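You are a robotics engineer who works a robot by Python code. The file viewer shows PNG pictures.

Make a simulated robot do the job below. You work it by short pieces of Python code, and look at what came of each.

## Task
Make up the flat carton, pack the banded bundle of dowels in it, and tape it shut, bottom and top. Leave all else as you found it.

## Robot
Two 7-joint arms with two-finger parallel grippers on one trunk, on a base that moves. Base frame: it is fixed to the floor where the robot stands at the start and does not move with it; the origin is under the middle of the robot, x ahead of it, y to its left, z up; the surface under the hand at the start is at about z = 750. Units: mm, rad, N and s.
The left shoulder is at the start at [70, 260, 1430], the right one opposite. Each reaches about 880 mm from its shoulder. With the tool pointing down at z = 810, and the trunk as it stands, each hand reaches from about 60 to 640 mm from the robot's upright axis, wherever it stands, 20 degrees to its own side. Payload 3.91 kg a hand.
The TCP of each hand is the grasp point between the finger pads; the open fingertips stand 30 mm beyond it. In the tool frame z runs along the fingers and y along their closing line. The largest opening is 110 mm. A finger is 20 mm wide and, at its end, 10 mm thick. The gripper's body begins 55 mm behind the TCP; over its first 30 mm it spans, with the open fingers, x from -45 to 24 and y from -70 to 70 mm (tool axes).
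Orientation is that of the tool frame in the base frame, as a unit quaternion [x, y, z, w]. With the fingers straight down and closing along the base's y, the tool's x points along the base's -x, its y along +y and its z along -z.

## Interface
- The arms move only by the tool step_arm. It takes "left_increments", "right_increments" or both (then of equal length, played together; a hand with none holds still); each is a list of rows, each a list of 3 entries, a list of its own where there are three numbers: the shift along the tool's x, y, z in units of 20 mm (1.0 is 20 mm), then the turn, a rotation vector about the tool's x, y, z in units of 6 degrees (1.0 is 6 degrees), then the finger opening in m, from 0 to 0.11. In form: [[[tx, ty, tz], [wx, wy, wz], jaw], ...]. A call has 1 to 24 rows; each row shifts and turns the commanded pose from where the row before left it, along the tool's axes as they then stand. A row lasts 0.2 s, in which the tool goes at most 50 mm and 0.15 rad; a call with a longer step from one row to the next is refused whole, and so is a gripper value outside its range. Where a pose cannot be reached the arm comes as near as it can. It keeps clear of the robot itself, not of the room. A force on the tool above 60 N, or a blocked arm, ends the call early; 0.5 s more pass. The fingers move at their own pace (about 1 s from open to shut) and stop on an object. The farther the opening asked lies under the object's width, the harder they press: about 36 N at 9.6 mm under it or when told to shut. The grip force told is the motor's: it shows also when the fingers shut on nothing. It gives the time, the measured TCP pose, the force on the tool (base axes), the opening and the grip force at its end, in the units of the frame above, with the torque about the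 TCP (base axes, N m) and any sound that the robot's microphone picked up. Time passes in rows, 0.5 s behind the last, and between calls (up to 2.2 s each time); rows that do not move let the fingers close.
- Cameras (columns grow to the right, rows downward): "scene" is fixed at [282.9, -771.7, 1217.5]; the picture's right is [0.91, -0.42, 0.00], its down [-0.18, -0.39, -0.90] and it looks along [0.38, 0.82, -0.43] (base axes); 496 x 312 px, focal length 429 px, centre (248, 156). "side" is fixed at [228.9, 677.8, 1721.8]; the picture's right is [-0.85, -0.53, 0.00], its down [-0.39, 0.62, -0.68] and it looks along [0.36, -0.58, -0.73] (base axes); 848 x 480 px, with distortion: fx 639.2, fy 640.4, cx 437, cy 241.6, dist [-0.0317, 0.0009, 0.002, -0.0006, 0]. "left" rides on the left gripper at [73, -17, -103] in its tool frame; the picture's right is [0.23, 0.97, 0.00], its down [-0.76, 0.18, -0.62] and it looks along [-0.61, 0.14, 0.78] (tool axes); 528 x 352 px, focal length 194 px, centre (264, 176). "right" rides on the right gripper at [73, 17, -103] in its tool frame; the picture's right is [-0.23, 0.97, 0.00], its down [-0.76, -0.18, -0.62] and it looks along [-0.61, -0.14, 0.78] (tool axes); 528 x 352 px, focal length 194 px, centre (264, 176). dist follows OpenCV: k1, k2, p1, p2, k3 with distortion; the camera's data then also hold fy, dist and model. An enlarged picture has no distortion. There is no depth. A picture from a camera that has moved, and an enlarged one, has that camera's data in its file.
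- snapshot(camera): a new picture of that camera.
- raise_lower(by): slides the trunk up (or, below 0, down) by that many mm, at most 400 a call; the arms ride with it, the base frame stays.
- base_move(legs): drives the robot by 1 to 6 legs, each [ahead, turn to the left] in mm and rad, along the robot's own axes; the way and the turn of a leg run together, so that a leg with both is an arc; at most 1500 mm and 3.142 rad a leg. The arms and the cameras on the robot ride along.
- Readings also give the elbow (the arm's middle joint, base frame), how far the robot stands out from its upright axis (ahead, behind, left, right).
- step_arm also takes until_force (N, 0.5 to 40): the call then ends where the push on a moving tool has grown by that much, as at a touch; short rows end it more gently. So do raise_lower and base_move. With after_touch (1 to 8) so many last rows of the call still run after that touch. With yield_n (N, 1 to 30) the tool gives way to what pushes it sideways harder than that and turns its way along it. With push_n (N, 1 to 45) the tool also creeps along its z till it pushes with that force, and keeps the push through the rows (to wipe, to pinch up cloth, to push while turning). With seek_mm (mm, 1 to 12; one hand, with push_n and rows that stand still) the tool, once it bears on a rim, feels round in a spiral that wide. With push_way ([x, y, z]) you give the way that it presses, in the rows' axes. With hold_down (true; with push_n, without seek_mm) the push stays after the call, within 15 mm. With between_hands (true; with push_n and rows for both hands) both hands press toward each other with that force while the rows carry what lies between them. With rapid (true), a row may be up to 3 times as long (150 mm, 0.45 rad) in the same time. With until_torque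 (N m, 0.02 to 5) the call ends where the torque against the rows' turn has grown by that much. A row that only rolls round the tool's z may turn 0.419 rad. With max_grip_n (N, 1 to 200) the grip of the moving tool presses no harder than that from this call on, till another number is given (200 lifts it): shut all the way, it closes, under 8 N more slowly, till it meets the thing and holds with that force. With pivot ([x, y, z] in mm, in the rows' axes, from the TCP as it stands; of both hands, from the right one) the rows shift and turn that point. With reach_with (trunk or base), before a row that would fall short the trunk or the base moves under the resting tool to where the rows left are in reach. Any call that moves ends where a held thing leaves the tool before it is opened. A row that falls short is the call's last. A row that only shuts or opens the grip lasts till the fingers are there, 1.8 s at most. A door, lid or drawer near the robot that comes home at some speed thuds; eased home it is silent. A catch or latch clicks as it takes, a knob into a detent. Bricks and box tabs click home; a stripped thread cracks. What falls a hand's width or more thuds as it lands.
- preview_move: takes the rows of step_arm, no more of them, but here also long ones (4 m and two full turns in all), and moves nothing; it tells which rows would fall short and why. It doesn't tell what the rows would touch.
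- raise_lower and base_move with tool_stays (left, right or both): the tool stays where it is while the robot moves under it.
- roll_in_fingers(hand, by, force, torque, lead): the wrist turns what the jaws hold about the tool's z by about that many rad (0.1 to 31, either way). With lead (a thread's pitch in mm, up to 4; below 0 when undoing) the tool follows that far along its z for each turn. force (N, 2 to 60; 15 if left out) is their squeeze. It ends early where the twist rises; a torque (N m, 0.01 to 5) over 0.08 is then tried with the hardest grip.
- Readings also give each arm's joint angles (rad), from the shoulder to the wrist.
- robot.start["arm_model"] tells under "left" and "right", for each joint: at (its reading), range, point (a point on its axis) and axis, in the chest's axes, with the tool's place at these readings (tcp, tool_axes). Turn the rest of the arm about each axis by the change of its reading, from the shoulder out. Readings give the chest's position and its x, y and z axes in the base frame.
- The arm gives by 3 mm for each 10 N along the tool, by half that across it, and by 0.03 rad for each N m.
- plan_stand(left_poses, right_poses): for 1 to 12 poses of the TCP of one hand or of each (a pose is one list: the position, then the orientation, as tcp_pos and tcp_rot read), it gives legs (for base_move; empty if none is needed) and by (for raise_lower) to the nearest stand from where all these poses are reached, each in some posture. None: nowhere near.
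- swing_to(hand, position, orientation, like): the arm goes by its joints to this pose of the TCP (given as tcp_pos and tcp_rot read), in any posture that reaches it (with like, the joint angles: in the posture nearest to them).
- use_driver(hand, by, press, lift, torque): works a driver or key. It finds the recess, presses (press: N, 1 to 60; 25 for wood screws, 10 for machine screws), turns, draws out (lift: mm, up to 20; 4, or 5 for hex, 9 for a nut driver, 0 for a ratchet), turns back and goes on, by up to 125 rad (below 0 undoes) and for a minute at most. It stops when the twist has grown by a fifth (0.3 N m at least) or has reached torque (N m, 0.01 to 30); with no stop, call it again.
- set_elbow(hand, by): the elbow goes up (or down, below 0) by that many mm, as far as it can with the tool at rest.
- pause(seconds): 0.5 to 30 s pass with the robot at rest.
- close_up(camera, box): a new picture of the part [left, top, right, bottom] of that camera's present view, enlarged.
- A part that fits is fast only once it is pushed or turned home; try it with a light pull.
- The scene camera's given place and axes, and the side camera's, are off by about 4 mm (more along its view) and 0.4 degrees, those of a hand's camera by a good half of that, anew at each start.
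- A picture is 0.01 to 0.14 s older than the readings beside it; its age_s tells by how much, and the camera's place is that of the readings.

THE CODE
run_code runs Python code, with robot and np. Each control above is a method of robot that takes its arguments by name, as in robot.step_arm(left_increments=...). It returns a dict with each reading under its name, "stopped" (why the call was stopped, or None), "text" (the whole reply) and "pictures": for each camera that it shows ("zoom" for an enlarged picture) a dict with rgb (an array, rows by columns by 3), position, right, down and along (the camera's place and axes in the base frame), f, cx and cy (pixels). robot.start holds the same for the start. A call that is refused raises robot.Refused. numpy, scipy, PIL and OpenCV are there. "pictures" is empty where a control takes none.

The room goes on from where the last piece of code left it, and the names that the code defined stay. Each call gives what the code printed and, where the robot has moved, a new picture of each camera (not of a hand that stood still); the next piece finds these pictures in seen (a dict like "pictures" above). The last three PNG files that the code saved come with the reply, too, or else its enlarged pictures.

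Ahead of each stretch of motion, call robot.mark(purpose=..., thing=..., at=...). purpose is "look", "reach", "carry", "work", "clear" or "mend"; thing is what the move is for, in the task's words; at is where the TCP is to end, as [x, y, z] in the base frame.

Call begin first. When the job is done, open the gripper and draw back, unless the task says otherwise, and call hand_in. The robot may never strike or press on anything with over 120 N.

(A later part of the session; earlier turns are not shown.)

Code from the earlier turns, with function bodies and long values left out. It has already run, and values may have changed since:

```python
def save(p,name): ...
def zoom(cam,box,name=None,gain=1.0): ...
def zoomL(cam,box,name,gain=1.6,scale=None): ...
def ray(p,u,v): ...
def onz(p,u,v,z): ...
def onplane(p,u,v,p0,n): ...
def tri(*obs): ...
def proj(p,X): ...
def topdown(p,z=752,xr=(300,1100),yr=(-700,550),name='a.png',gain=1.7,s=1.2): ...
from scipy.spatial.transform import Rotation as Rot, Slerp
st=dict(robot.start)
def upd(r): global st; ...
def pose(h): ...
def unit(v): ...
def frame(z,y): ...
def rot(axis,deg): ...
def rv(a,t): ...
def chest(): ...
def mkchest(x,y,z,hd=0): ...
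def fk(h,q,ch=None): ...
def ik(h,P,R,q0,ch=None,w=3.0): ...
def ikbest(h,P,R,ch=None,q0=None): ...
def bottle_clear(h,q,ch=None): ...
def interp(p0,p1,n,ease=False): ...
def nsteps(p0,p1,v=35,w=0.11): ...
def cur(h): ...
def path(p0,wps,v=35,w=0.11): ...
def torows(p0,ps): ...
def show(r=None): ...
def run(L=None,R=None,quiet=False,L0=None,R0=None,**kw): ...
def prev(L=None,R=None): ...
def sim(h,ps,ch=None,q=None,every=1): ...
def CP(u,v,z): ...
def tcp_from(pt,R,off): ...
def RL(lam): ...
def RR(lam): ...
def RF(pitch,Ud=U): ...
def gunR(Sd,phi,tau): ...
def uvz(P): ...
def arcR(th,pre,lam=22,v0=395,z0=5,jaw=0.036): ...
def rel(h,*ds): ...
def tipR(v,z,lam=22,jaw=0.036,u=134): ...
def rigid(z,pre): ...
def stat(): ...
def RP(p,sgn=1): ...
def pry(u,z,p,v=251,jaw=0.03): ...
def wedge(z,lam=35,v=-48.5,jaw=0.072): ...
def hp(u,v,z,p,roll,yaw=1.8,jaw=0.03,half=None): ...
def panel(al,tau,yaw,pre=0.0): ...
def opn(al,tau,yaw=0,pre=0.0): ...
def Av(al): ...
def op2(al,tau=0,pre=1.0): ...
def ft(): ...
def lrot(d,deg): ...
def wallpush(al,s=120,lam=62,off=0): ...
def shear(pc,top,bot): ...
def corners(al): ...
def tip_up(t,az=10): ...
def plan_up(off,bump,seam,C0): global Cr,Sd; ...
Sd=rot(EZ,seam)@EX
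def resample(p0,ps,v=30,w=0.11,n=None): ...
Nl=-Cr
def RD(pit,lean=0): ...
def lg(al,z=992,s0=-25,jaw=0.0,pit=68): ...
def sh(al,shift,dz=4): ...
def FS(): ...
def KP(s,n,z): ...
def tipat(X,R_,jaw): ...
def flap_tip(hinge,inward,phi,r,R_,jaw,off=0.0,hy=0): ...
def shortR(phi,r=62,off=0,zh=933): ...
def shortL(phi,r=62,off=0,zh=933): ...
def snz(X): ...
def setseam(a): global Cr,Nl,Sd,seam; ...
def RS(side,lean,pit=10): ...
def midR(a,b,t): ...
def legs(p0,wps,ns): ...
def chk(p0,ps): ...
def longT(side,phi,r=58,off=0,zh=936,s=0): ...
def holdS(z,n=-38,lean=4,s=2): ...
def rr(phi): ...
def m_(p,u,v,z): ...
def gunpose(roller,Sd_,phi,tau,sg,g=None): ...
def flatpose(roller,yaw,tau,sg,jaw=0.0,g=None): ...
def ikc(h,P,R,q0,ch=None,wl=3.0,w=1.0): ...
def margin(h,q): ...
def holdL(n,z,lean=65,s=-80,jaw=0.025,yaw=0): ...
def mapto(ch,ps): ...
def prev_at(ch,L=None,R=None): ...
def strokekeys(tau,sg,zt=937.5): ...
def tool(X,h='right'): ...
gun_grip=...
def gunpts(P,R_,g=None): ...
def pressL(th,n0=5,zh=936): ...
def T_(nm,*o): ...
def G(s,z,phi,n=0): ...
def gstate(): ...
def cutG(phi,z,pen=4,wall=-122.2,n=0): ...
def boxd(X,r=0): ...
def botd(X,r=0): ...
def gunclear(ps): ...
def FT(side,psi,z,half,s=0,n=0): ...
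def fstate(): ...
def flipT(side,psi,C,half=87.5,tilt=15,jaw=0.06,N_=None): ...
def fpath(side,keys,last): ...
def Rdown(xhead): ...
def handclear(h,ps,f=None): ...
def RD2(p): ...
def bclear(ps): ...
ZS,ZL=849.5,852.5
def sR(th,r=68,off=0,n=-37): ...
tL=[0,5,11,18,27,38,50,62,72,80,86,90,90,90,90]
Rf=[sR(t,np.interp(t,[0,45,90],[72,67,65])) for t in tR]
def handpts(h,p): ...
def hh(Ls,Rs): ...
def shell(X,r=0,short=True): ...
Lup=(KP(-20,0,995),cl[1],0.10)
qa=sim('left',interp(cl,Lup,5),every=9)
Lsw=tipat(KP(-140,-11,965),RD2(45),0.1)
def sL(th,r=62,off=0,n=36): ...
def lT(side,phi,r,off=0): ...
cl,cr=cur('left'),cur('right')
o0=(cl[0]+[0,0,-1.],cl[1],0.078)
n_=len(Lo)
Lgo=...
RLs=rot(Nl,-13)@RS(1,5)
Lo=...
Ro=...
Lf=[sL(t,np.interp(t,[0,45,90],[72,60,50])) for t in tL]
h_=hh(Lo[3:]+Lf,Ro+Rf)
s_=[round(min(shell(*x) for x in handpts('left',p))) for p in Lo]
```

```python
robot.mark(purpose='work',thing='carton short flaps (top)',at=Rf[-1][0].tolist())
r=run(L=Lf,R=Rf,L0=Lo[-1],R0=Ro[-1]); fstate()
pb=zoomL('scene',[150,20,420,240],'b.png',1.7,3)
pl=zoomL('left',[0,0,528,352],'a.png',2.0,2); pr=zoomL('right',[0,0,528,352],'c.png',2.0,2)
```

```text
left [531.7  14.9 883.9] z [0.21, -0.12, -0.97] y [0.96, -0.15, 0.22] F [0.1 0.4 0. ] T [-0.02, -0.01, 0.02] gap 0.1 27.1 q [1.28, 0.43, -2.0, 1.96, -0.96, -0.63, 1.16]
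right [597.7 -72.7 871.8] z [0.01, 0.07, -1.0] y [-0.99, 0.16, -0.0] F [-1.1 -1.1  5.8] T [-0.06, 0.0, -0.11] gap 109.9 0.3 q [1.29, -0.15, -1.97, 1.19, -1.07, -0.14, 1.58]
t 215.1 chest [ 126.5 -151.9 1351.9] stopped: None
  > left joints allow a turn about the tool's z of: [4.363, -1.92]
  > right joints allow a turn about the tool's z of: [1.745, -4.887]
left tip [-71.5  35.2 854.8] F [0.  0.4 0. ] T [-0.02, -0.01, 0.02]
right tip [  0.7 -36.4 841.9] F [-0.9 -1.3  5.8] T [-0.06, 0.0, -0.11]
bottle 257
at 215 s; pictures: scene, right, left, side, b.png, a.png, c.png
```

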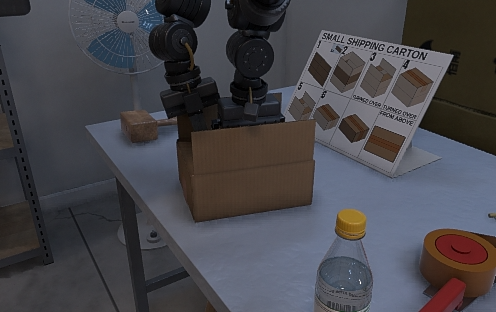

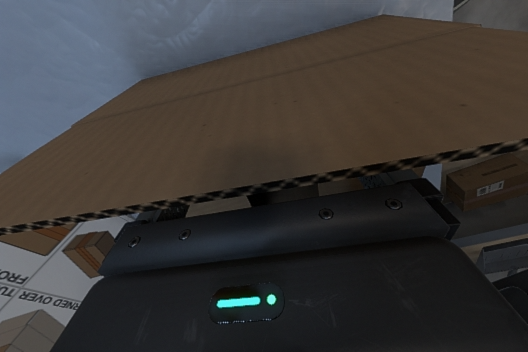

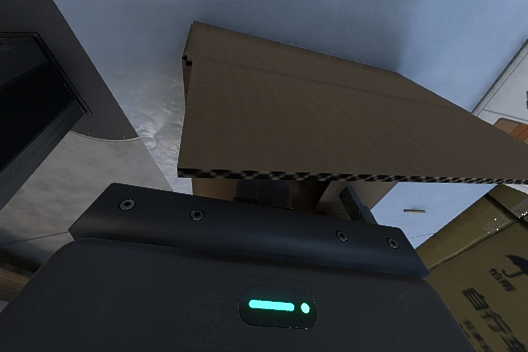

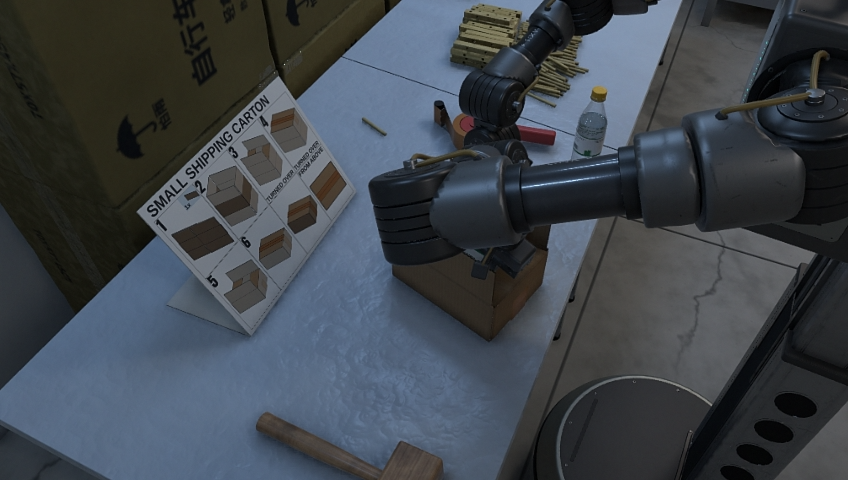

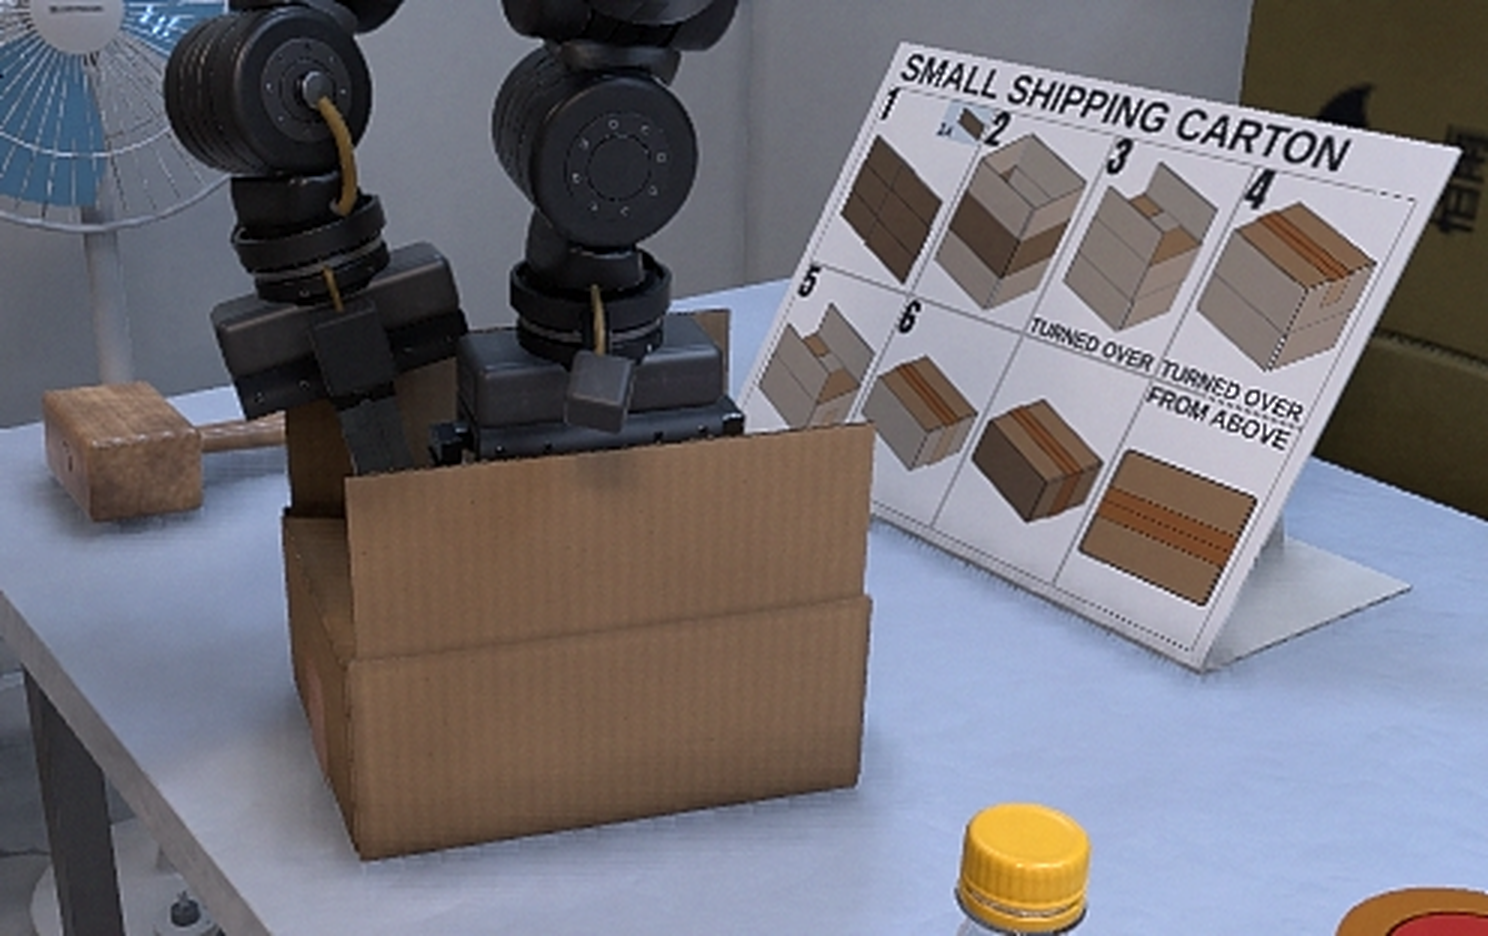

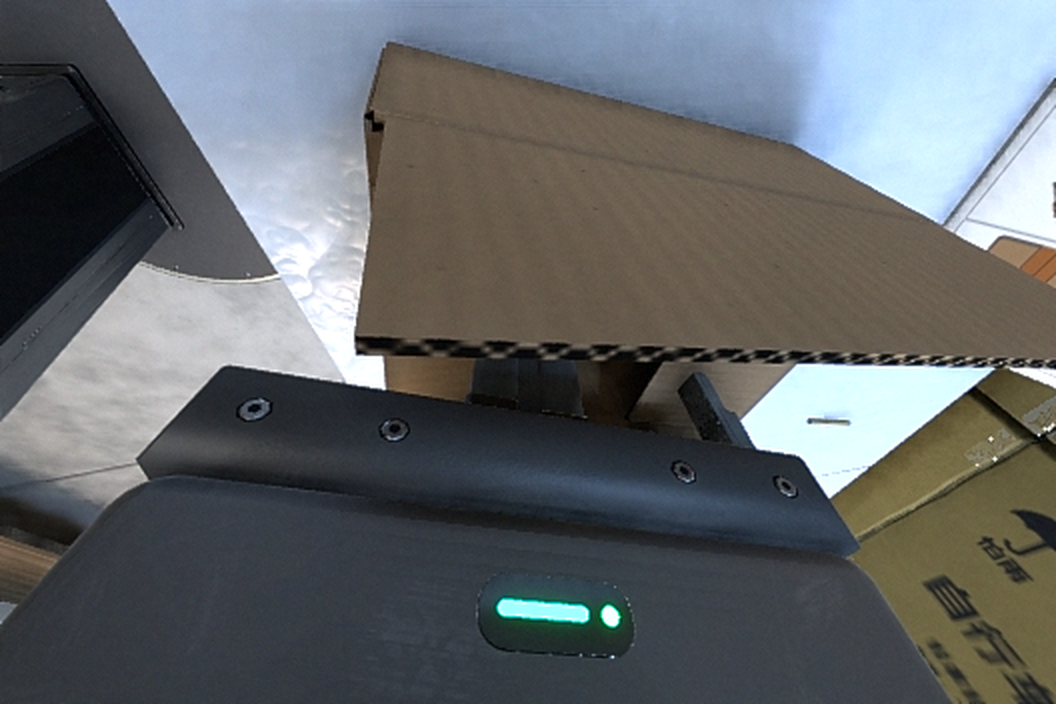

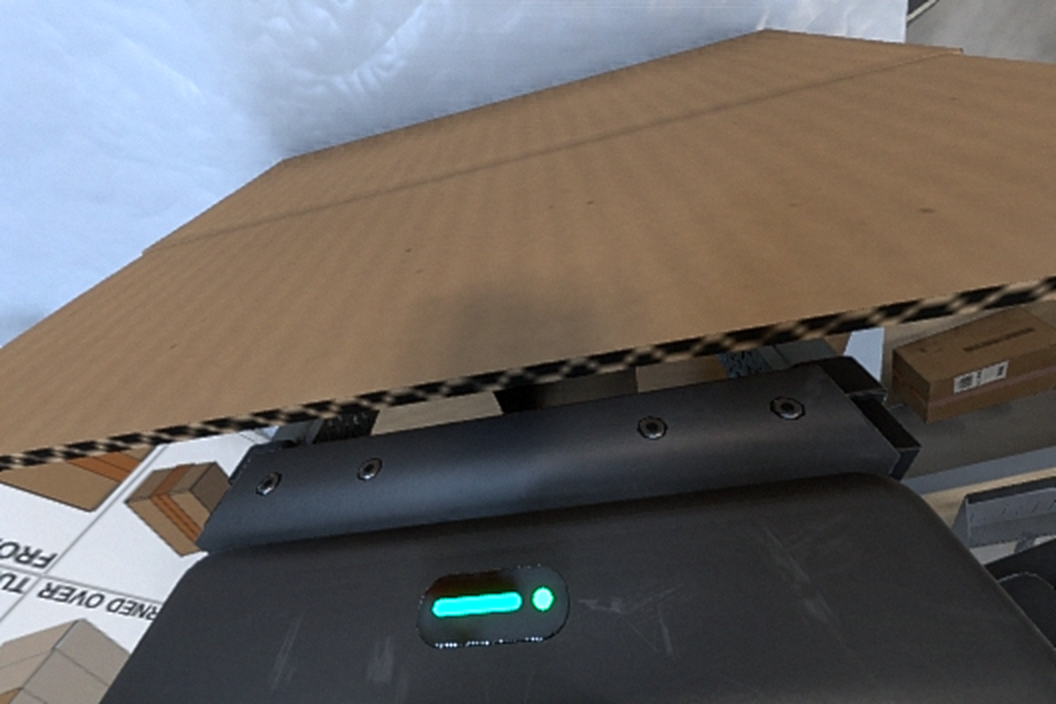

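```python
Lgo=resample(Lf[-1],legs(Lf[-1],[tipat(KP(-78,38,890),RLs,0.0),tipat(KP(-72,48,951),midR(RLs,RS(1,45),0.15),0.09),tipat(KP(-40,90,966),midR(RLs,RS(1,45),0.65),0.09),tipat(KP(-10,112,950),RS(1,45),0.09),lT(1,0,76,8)],[2,3,5,4,2]),v=24)
s_=[round(min(shell(*x,False) for x in handpts('left',p))) for p in Lgo]; h_=hh(Lgo,[Rf[-1]]); print(s_,h_); chk(Lf[-1],Lgo)
r0=(Rf[-1][0]+[0,0,-3.],Rf[-1][1],0.11)
if min(s_)>5 and min(h_)>20:
    robot.mark(purpose='reach',thing='carton long flap (top, left)',at=Lgo[-1][0].tolist())
    r=run(L=Lgo,L0=Lf[-1],R=interp(Rf[-1],r0,2),R0=Rf[-1],quiet=True); fstate()
    if not r['stopped']:
        Ll=[lT(1,p,rr(p)) for p in [0,5,11,18,26,34,42,50,58,66,74,81,86,90]]
        robot.mark(purpose='work',thing='carton long flap (top, left)',at=Ll[-1][0].tolist())
        r=run(L=Ll,L0=Lgo[-1]); fstate()
    pb=zoomL('scene',[150,20,420,240],'b.png',1.7,2)
    pl=zoomL('left',[0,0,528,352],'a.png',2.0,2)
```

```text
[25, 32, 30, 27, 19, 14, 16, 19, 20, 23, 10] [42, 35, 34, 40, 50, 62, 75, 87, 96, 106, 101]
max step 24 mm 0.109 rad
left tip [  0.4  99.6 928.5] F [ 0.1 -0.5  0.5] T [-0.01, 0.01, 0.01]
right tip [  1.3 -36.  838.9] F [-0.6 -0.8  6.2] T [-0.04, 0.05, -0.01]
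bottle 255
left [610.   12.6 884.7] z [-0.11, -0.7, -0.7] y [0.99, -0.15, 0.0] F [-0.3 -2.3  5.2] T [-0.12, 0.0, -0.07] gap 90.3 0.1 q [1.16, 0.57, -1.84, 1.39, -0.59, 0.42, 0.61]
right [598.4 -72.3 868.4] z [0.01, 0.07, -1.0] y [-0.99, 0.16, -0.0] F [-0.7  0.2  7.4] T [-0.04, 0.03, 0.01] gap 109.9 1.1 q [1.28, -0.15, -1.97, 1.18, -1.07, -0.14, 1.58]
t 220.9 chest [ 126.  -152.2 1351.6] stopped: None
  > left joints allow a turn about the tool's z of: [4.014, -2.793]
left tip [ -0.3  26.3 863.6] F [ 0.1 -2.3  5.2] T [-0.12, 0.0, -0.07]
right tip [  1.3 -35.8 838.5] F [-0.7  0.1  7.4] T [-0.04, 0.03, 0.01]
bottle 256
at 221 s; pictures: scene, right, left, side, b.png, a.png
```

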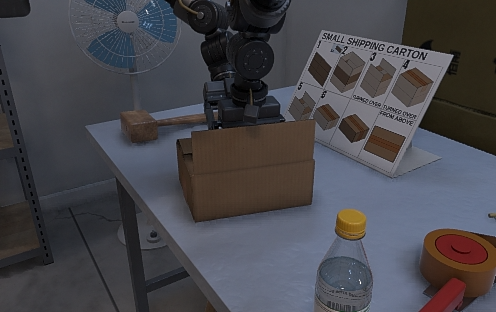

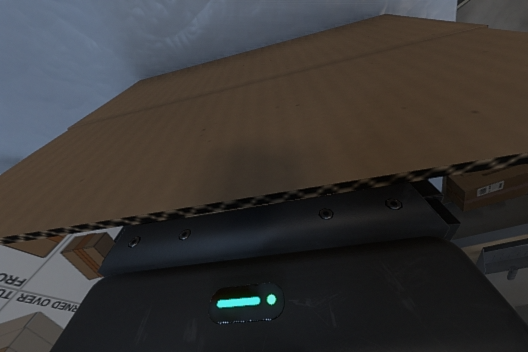

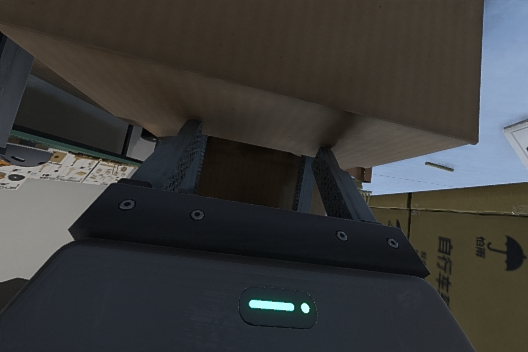

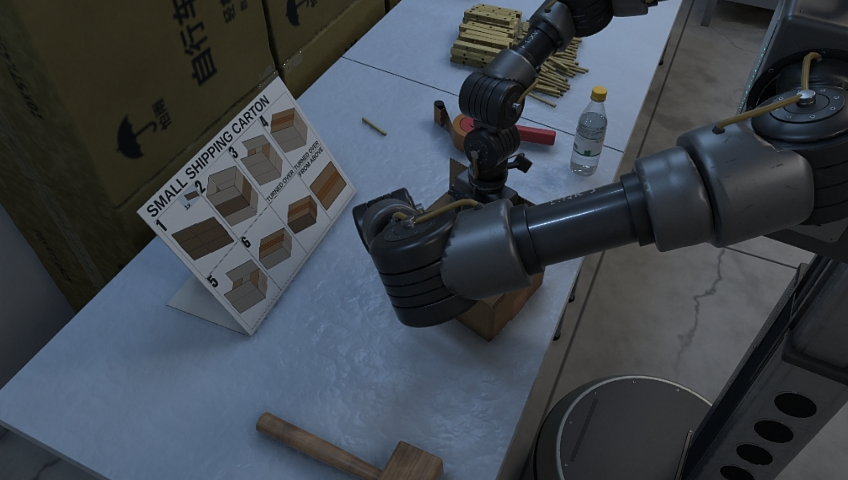

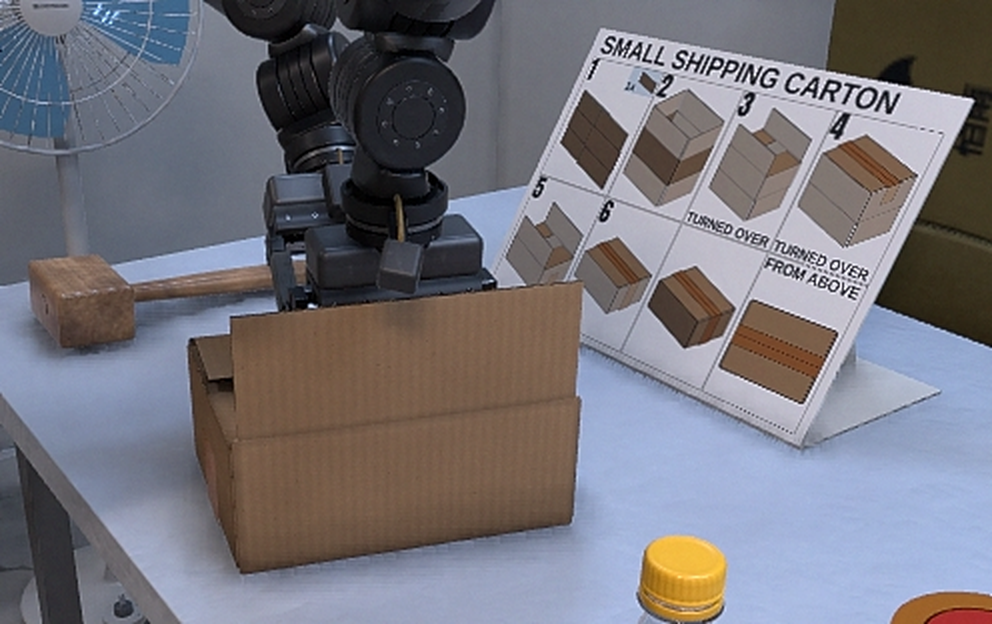

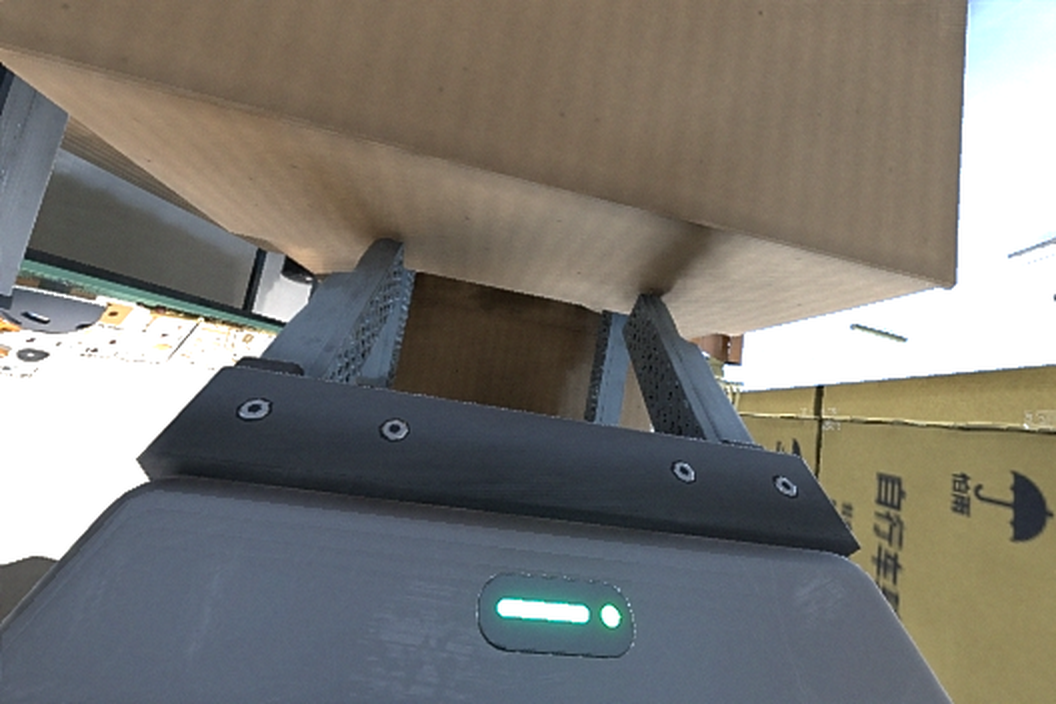

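```python
dzt=ZL-936
wp=[tipat(KP(1,-37,880),RS(-1,4),0.11),tipat(KP(1,-46,1020+dzt),RS(-1,10),0.10),tipat(KP(0,-66,1043+dzt),RS(-1,22),0.09),tipat(KP(0,-95,1043+dzt),RS(-1,33),0.09),tipat(KP(0,-108,1028+dzt),RS(-1,39),0.09),lT(-1,0,76,9)]
Rout=legs(r0,wp,[2,2,2,2,1,1]); chk(r0,Rout)
Rl=[lT(-1,p,rr(p)) for p in [0,5,11,18,26,34,42,50,58,66,74,81,86,90]]; Rl.append((Rl[-1][0]+[0,0,-3.],Rl[-1][1],0.09))
q=np.array(st['right_joint angles']); bs=[]
for P,R_,_ in Rout+Rl: q,e=ik('right',P,R_,q); bs.append(round(bottle_clear('right',q)))
print(bs); pv=robot.preview_move(right_increments=torows(r0,Rout+Rl[::2]))['text']; print(pv)
l2=(Ll[-1][0]+[0,0,-4.5],Ll[-1][1],0.09)
if min(bs)>45 and 'every row' in pv:
    robot.mark(purpose='reach',thing='carton long flap (top, right)',at=Rout[-1][0].tolist())
    r=run(L=interp(Ll[-1],l2,3),L0=Ll[-1],R=Rout,R0=r0,quiet=True); fstate()
    if not r['stopped'] and st['left_force'][2]>7:
        robot.mark(purpose='work',thing='carton long flap (top, right)',at=Rl[-1][0].tolist())
        r=run(R=Rl,R0=Rout[-1]); fstate()
    pb=zoomL('scene',[150,60,370,240],'b.png',1.8,3)
    pa=zoomL('side',[370,80,650,350],'c.png',1.7,2)
    pr=zoomL('right',[0,0,528,352],'a.png',2.0,2)
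```

```text
max step 29 mm 0.105 rad
[264, 275, 269, 266, 245, 225, 199, 173, 144, 142, 151, 158, 166, 167, 164, 161, 158, 153, 149, 145, 140, 137, 134, 132, 131]
every row is in reach
left tip [ -0.6  26.9 862. ] F [-0.7  0.8 11.2] T [-0.12, -0.02, -0.09]
right tip [   0.2 -103.6  927.4] F [-0.1  0.2  0.7] T [0.0, -0.02, -0.01]
bottle 144
left [610.1  11.5 882.6] z [-0.11, -0.71, -0.7] y [0.99, -0.16, -0.0] F [-0.5 -0.2 11. ] T [-0.19, 0.07, 0.0] gap 90.3 0.0 q [1.16, 0.57, -1.84, 1.38, -0.59, 0.43, 0.61]
right [597.4 -79.4 884.9] z [0.1, 0.64, -0.76] y [-0.99, 0.16, -0.0] F [0.7 1.8 5.2] T [0.17, 0.06, -0.02] gap 89.7 0.0 q [1.07, 0.3, -1.77, 1.57, -0.47, -0.28, 1.17]
t 226.7 chest [ 125.9 -152.2 1351.9] stopped: None
  > right joints allow a turn about the tool's z of: [2.618, -4.538]
left tip [ -0.2  25.1 861.6] F [-0.5 -0.3 11. ] T [-0.19, 0.07, 0.0]
right tip [  1.4 -25.7 862.1] F [0.4 1.9 5.2] T [0.17, 0.06, -0.02]
bottle 134
at 227 s; pictures: scene, right, side, b.png, c.png, a.png
```

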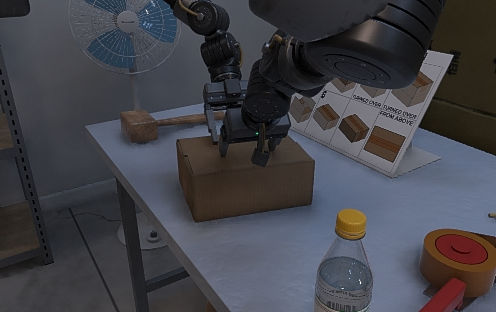

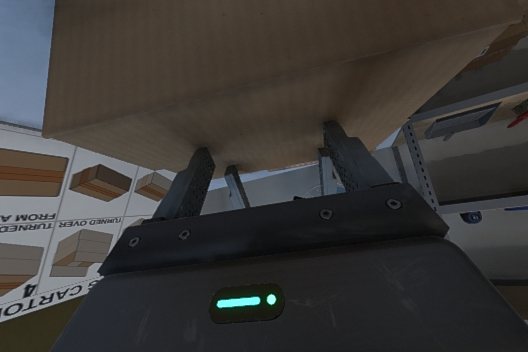

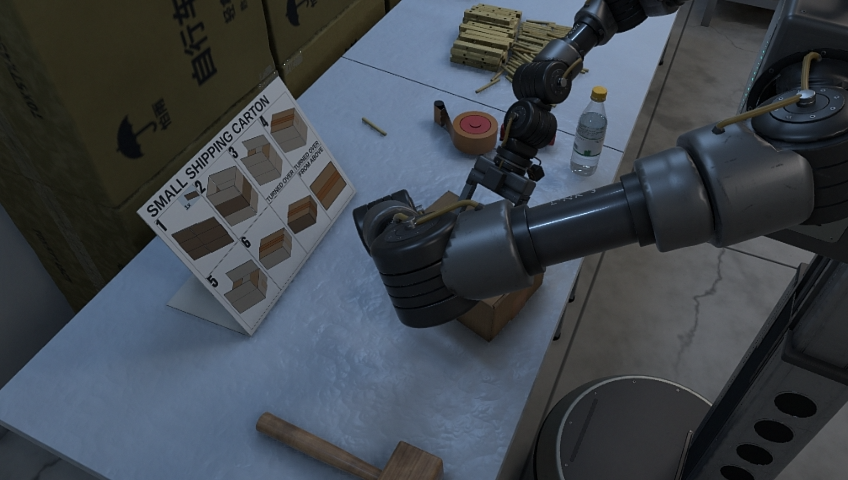

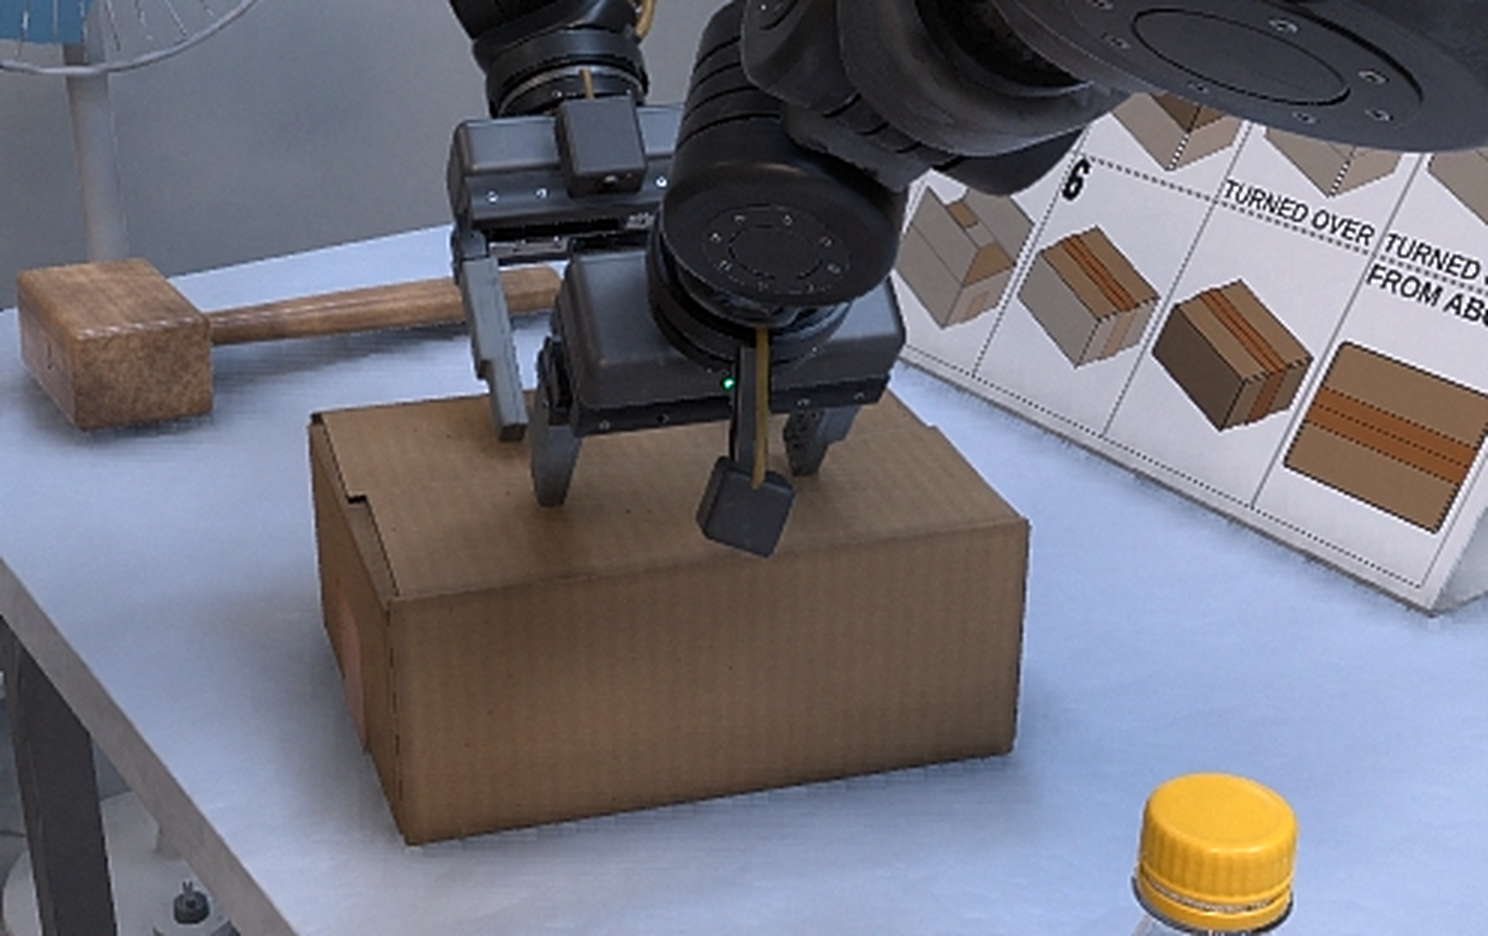

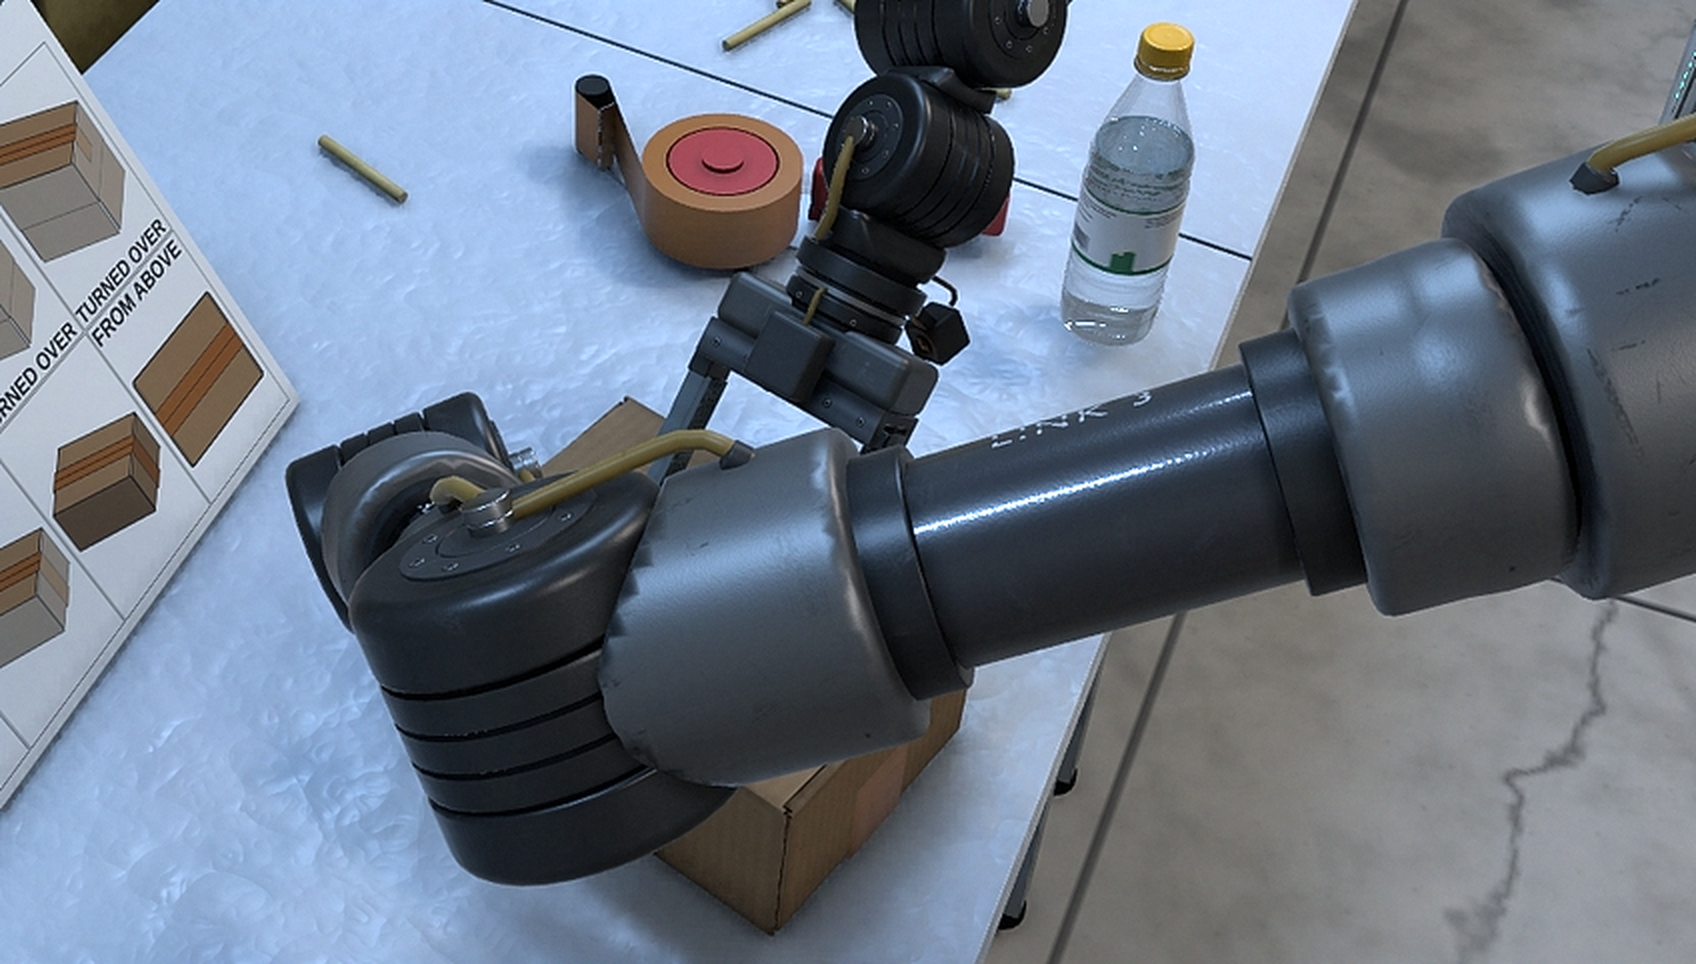

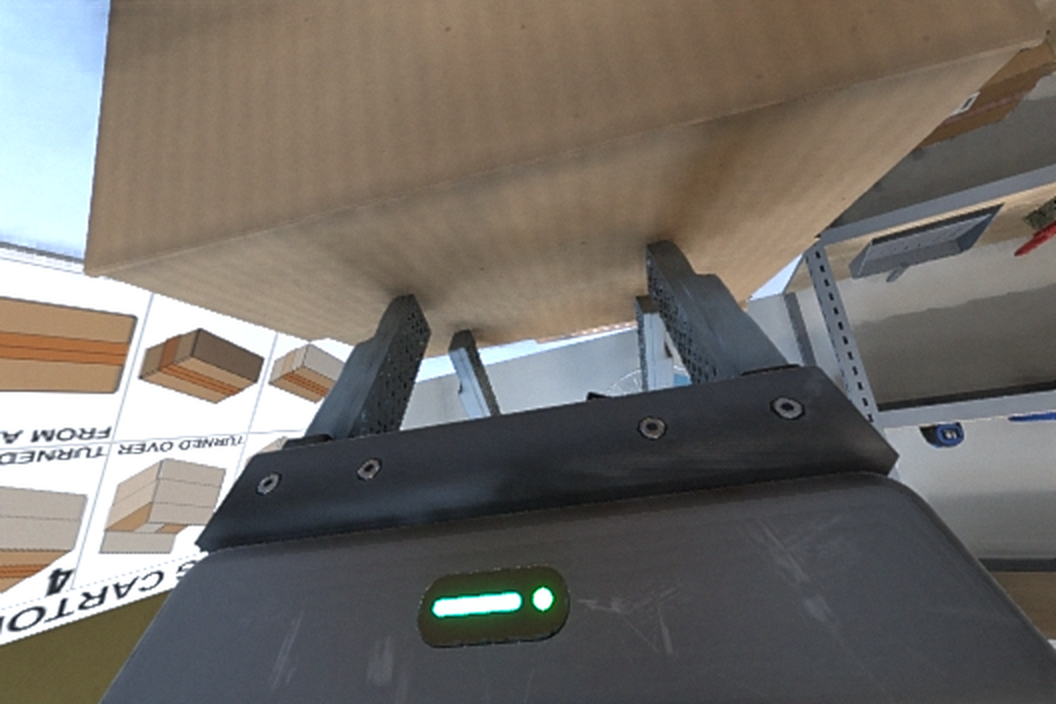

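```python
ZT=855.
cl=cur('left'); cr=cur('right')
lH2=holdL(-13,ZT-5,lean=80)
Lps=legs(l2,[holdL(31,ZT+4,lean=46,s=-2),holdL(16,ZT+6,lean=72,s=-70),holdL(0,ZT+7,lean=79,s=-80),holdL(-12,ZT+6,lean=80),lH2],[1,6,2,1,3]); chk(l2,Lps)
rN=(Rl[-1][0],Rl[-1][1],0.055)
h_=hh(Lps,[rN]); print(h_); sim('left',Lps,every=6)
pv=robot.preview_move(left_increments=torows(l2,Lps),right_increments=torows(Rl[-1],[rN]*len(Lps)))['text']; print(pv)
if 'every row' in pv and min(h_)>10:
    robot.mark(purpose='work',thing='carton top flaps (hold them shut)',at=lH2[0].tolist())
    r=run(L=Lps,L0=l2,R=[rN],R0=Rl[-1]); fstate()
    pb=zoomL('scene',[150,60,370,240],'b.png',1.8,3)
    pa=zoomL('side',[370,80,650,350],'c.png',1.7,2)
```

```text
max step 12 mm 0.076 rad
[45, 42, 41, 41, 37, 36, 37, 33, 29, 20, 19, 19, 19]
l 0 [608.2  11.2 886.7] err 0.0 [1.16, 0.58, -1.83, 1.39, -0.59, 0.43, 0.61] elb [ 467.6  312.7 1210.6] bottle 448
l 6 [540.3  17.4 879.3] err 0.0 [0.9, 0.68, -1.74, 1.35, -0.36, 0.81, 0.49] elb [ 406.   342.3 1154.1] bottle 462
l 12 [526.3  -7.5 864.6] err 0.0 [0.8, 0.61, -1.7, 1.25, -0.29, 0.94, 0.47] elb [ 397.9  319.2 1122. ] bottle 439
every row is in reach
left [524.1  -8.7 869.3] z [-0.15, -0.97, -0.17] y [0.99, -0.16, 0.0] F [-1.7  2.5 14.5] T [0.03, 0.08, 0.2] gap 24.8 0.5 q [0.8, 0.62, -1.68, 1.26, -0.32, 0.92, 0.46]
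right [597.6 -79.8 883.5] z [0.1, 0.64, -0.76] y [-0.99, 0.16, -0.0] F [ 1.8 -0.5  2.8] T [0.07, 0.06, -0.05] gap 54.5 0.2 q [1.07, 0.3, -1.77, 1.57, -0.48, -0.29, 1.17]
t 229.5 chest [ 125. -152. 1350.] stopped: None
  > left joints allow a turn about the tool's z of: [4.189, -3.316]
  > right joints allow a turn about the tool's z of: [2.618, -4.538]
left tip [-82.  -16.2 864.3] F [-2.1  2.2 14.5] T [0.03, 0.08, 0.2]
right tip [  1.7 -26.2 860.6] F [ 1.9 -0.2  2.8] T [0.07, 0.06, -0.05]
bottle 131
at 229 s; pictures: scene, right, left, side, b.png, c.png
```

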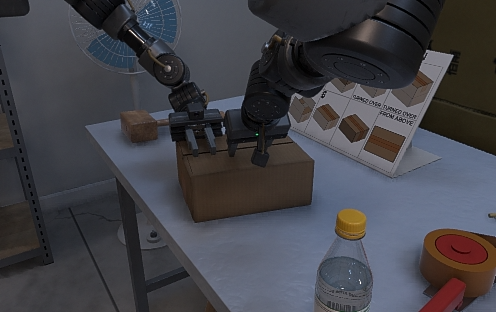

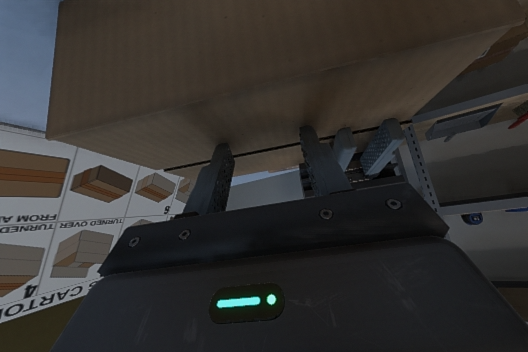

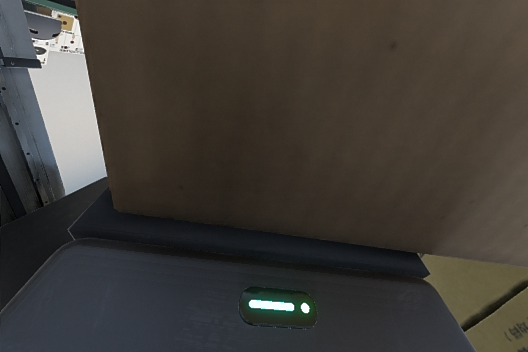

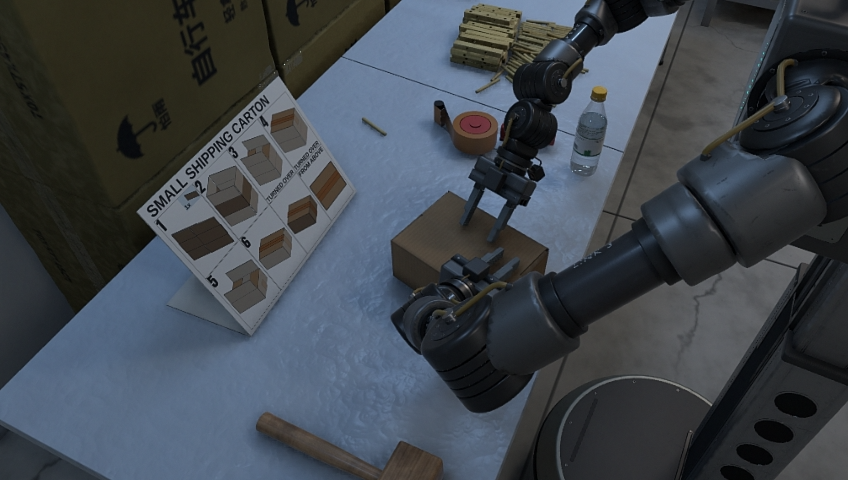

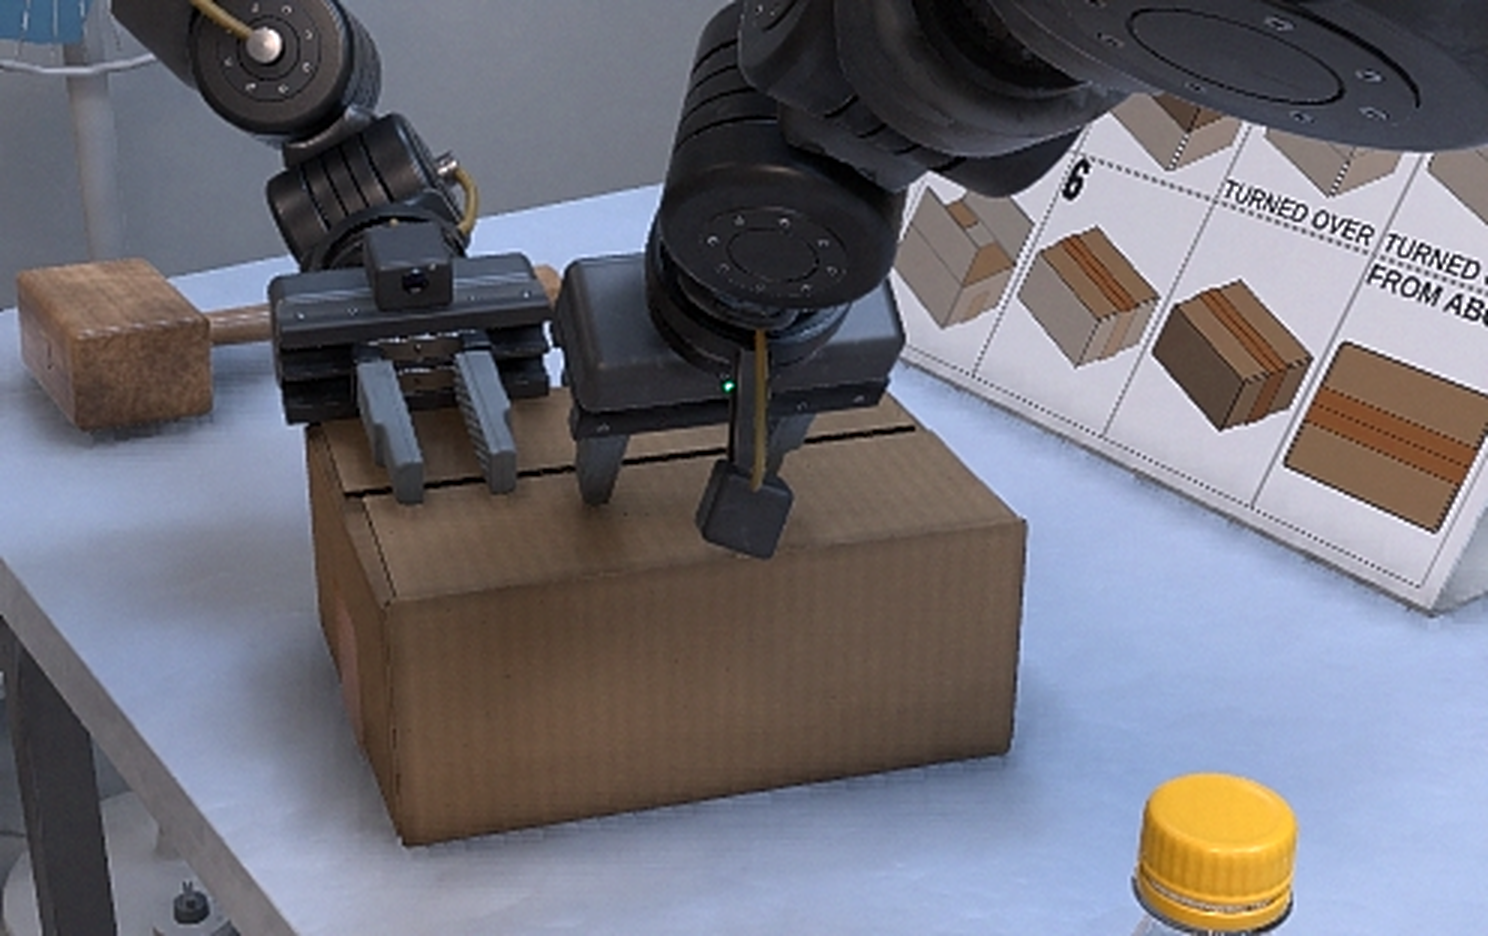

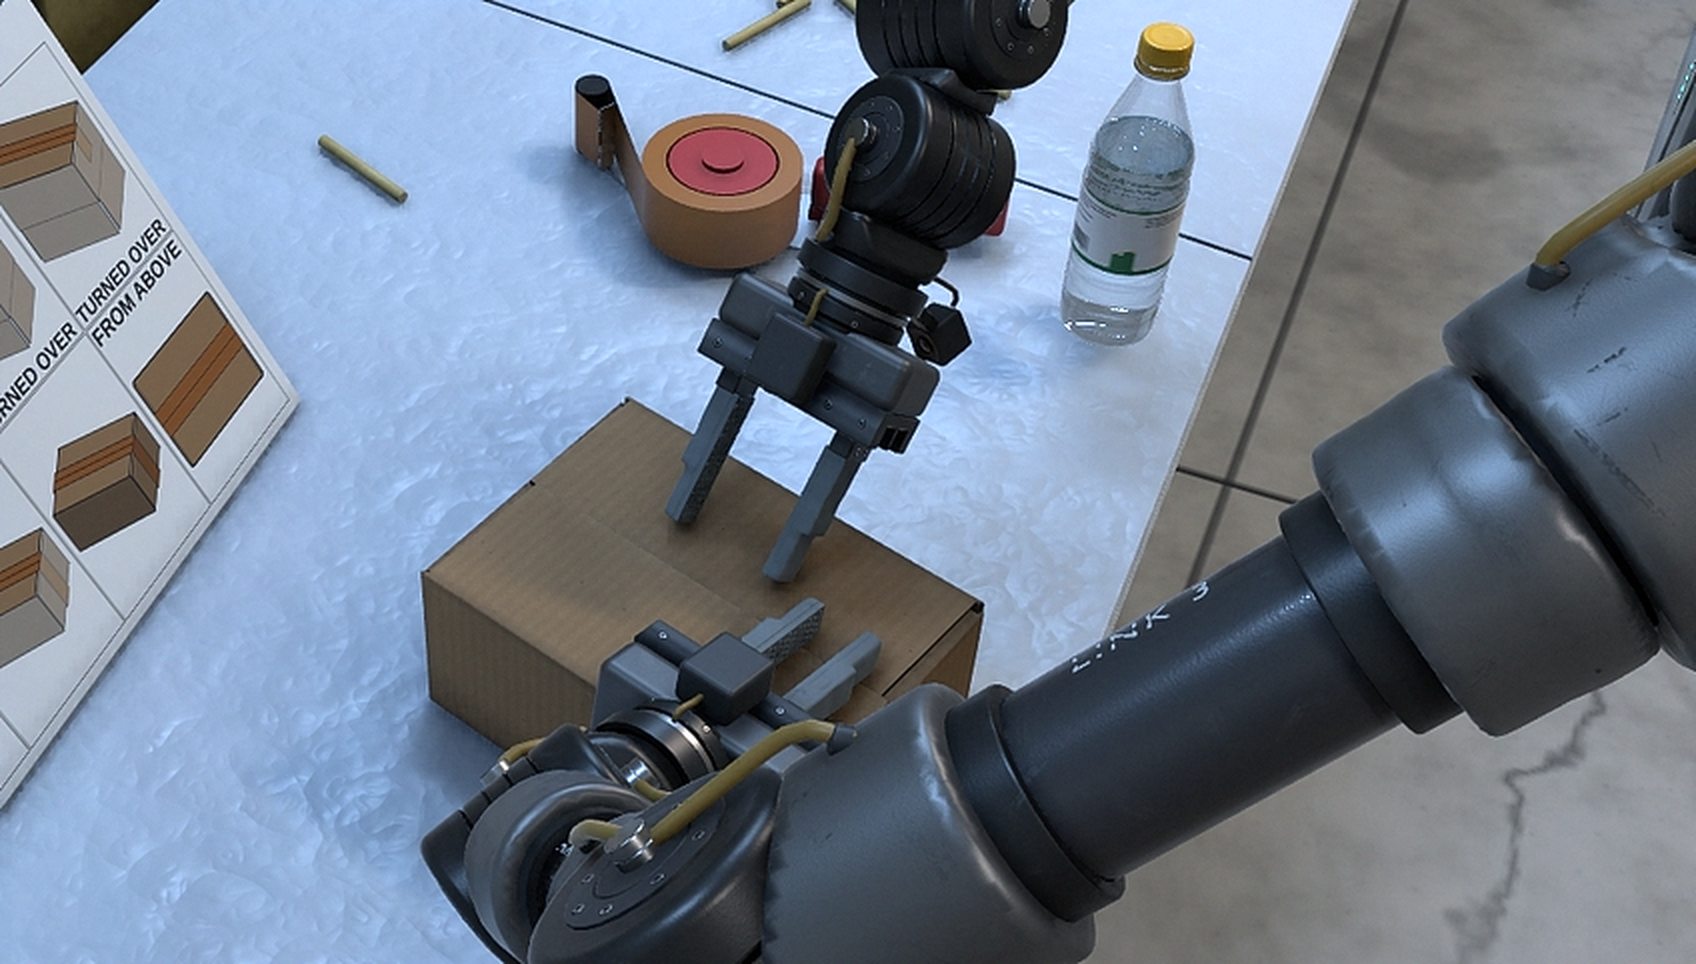

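```python
def boxd(X,r=0):
    s,n,z=snz(X); d=np.maximum(np.abs([s,n,z-803])-np.array([124,90,54]),0); return np.linalg.norm(d)-r
cr=cur('right')
Gp=(np.array([733.0,-470.3,796.8]),gun_grip[1],0.055); Gpre=(Gp[0]-Gp[1][:,2]*70,Gp[1],0.055)
wp=[(cr[0]+[0,-4,22],cr[1],0.055),(np.array([650,-200,945.]),midR(cr[1],Gp[1],0.35),0.055),(np.array([712,-400,935.]),midR(cr[1],Gp[1],0.85),0.055),(Gp[0]-Gp[1][:,2]*100+[4,8,0],Gp[1],0.055),Gpre]
Rg=resample(cr,legs(cr,wp,[2,7,10,4,2]),v=30,w=0.115); print(len(Rg))
q=np.array(st['right_joint angles']); bs=[]
for P,R_,_ in Rg+[Gp]: q,e=ik('right',P,R_,q); bs.append(round(bottle_clear('right',q)))
print(bs,np.round(q,2)); handclear('right',Rg); prev(R=Rg+[Gp])
if min(bs)>45:
    robot.mark(purpose='reach',thing='tape gun',at=Gp[0].tolist())
    r=run(R=Rg); fstate()
    pr=zoomL('right',[0,0,528,352],'a.png',1.5,3)
    pg=zoomL('side',[425,65,565,165],'b.png',1.8,2)
    pa=zoomL('side',[370,170,570,345],'c.png',1.8,2)
```

```text
21
[148, 160, 173, 167, 164, 163, 166, 154, 138, 124, 112, 103, 98, 95, 96, 99, 105, 101, 92, 79, 73, 71] [ 1.3  0.5 -2.5  1.2 -0.3 -0.  -1. ]
right [23, 26, 30, 35, 46, 59, 69, 78, 88, 100, 113, 128, 145, 162, 180, 199, 218, 239, 261, 278, 275]
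every row is in reach
left [524.2  -8.7 869.1] z [-0.16, -0.97, -0.17] y [0.99, -0.16, 0.0] F [-2.4  2.9 15.5] T [0.05, 0.06, -0.06] gap 24.8 0.4 q [0.8, 0.62, -1.68, 1.27, -0.32, 0.92, 0.46]
right [ 716.8 -476.4  862. ] z [0.24, 0.07, -0.97] y [0.3, -0.96, 0.01] F [ 0.5  0.6 -0.1] T [-0.01, -0.02, 0.02] gap 54.5 0.1 q [1.36, 0.72, -2.12, 1.41, -0.64, -0.18, -1.11]
t 234.1 chest [ 125.3 -149.9 1351.6] stopped: None
  > right joints allow a turn about the tool's z of: [6.283, -2.094]
left tip [-82.1 -16.2 864. ] F [-2.8  2.5 15.5] T [0.05, 0.06, -0.06]
right tip [ 187.6 -415.7  833. ] F [ 0.4  0.7 -0.1] T [-0.01, -0.02, 0.02]
bottle 74
at 234 s; pictures: scene, right, side, a.png, b.png, c.png
```

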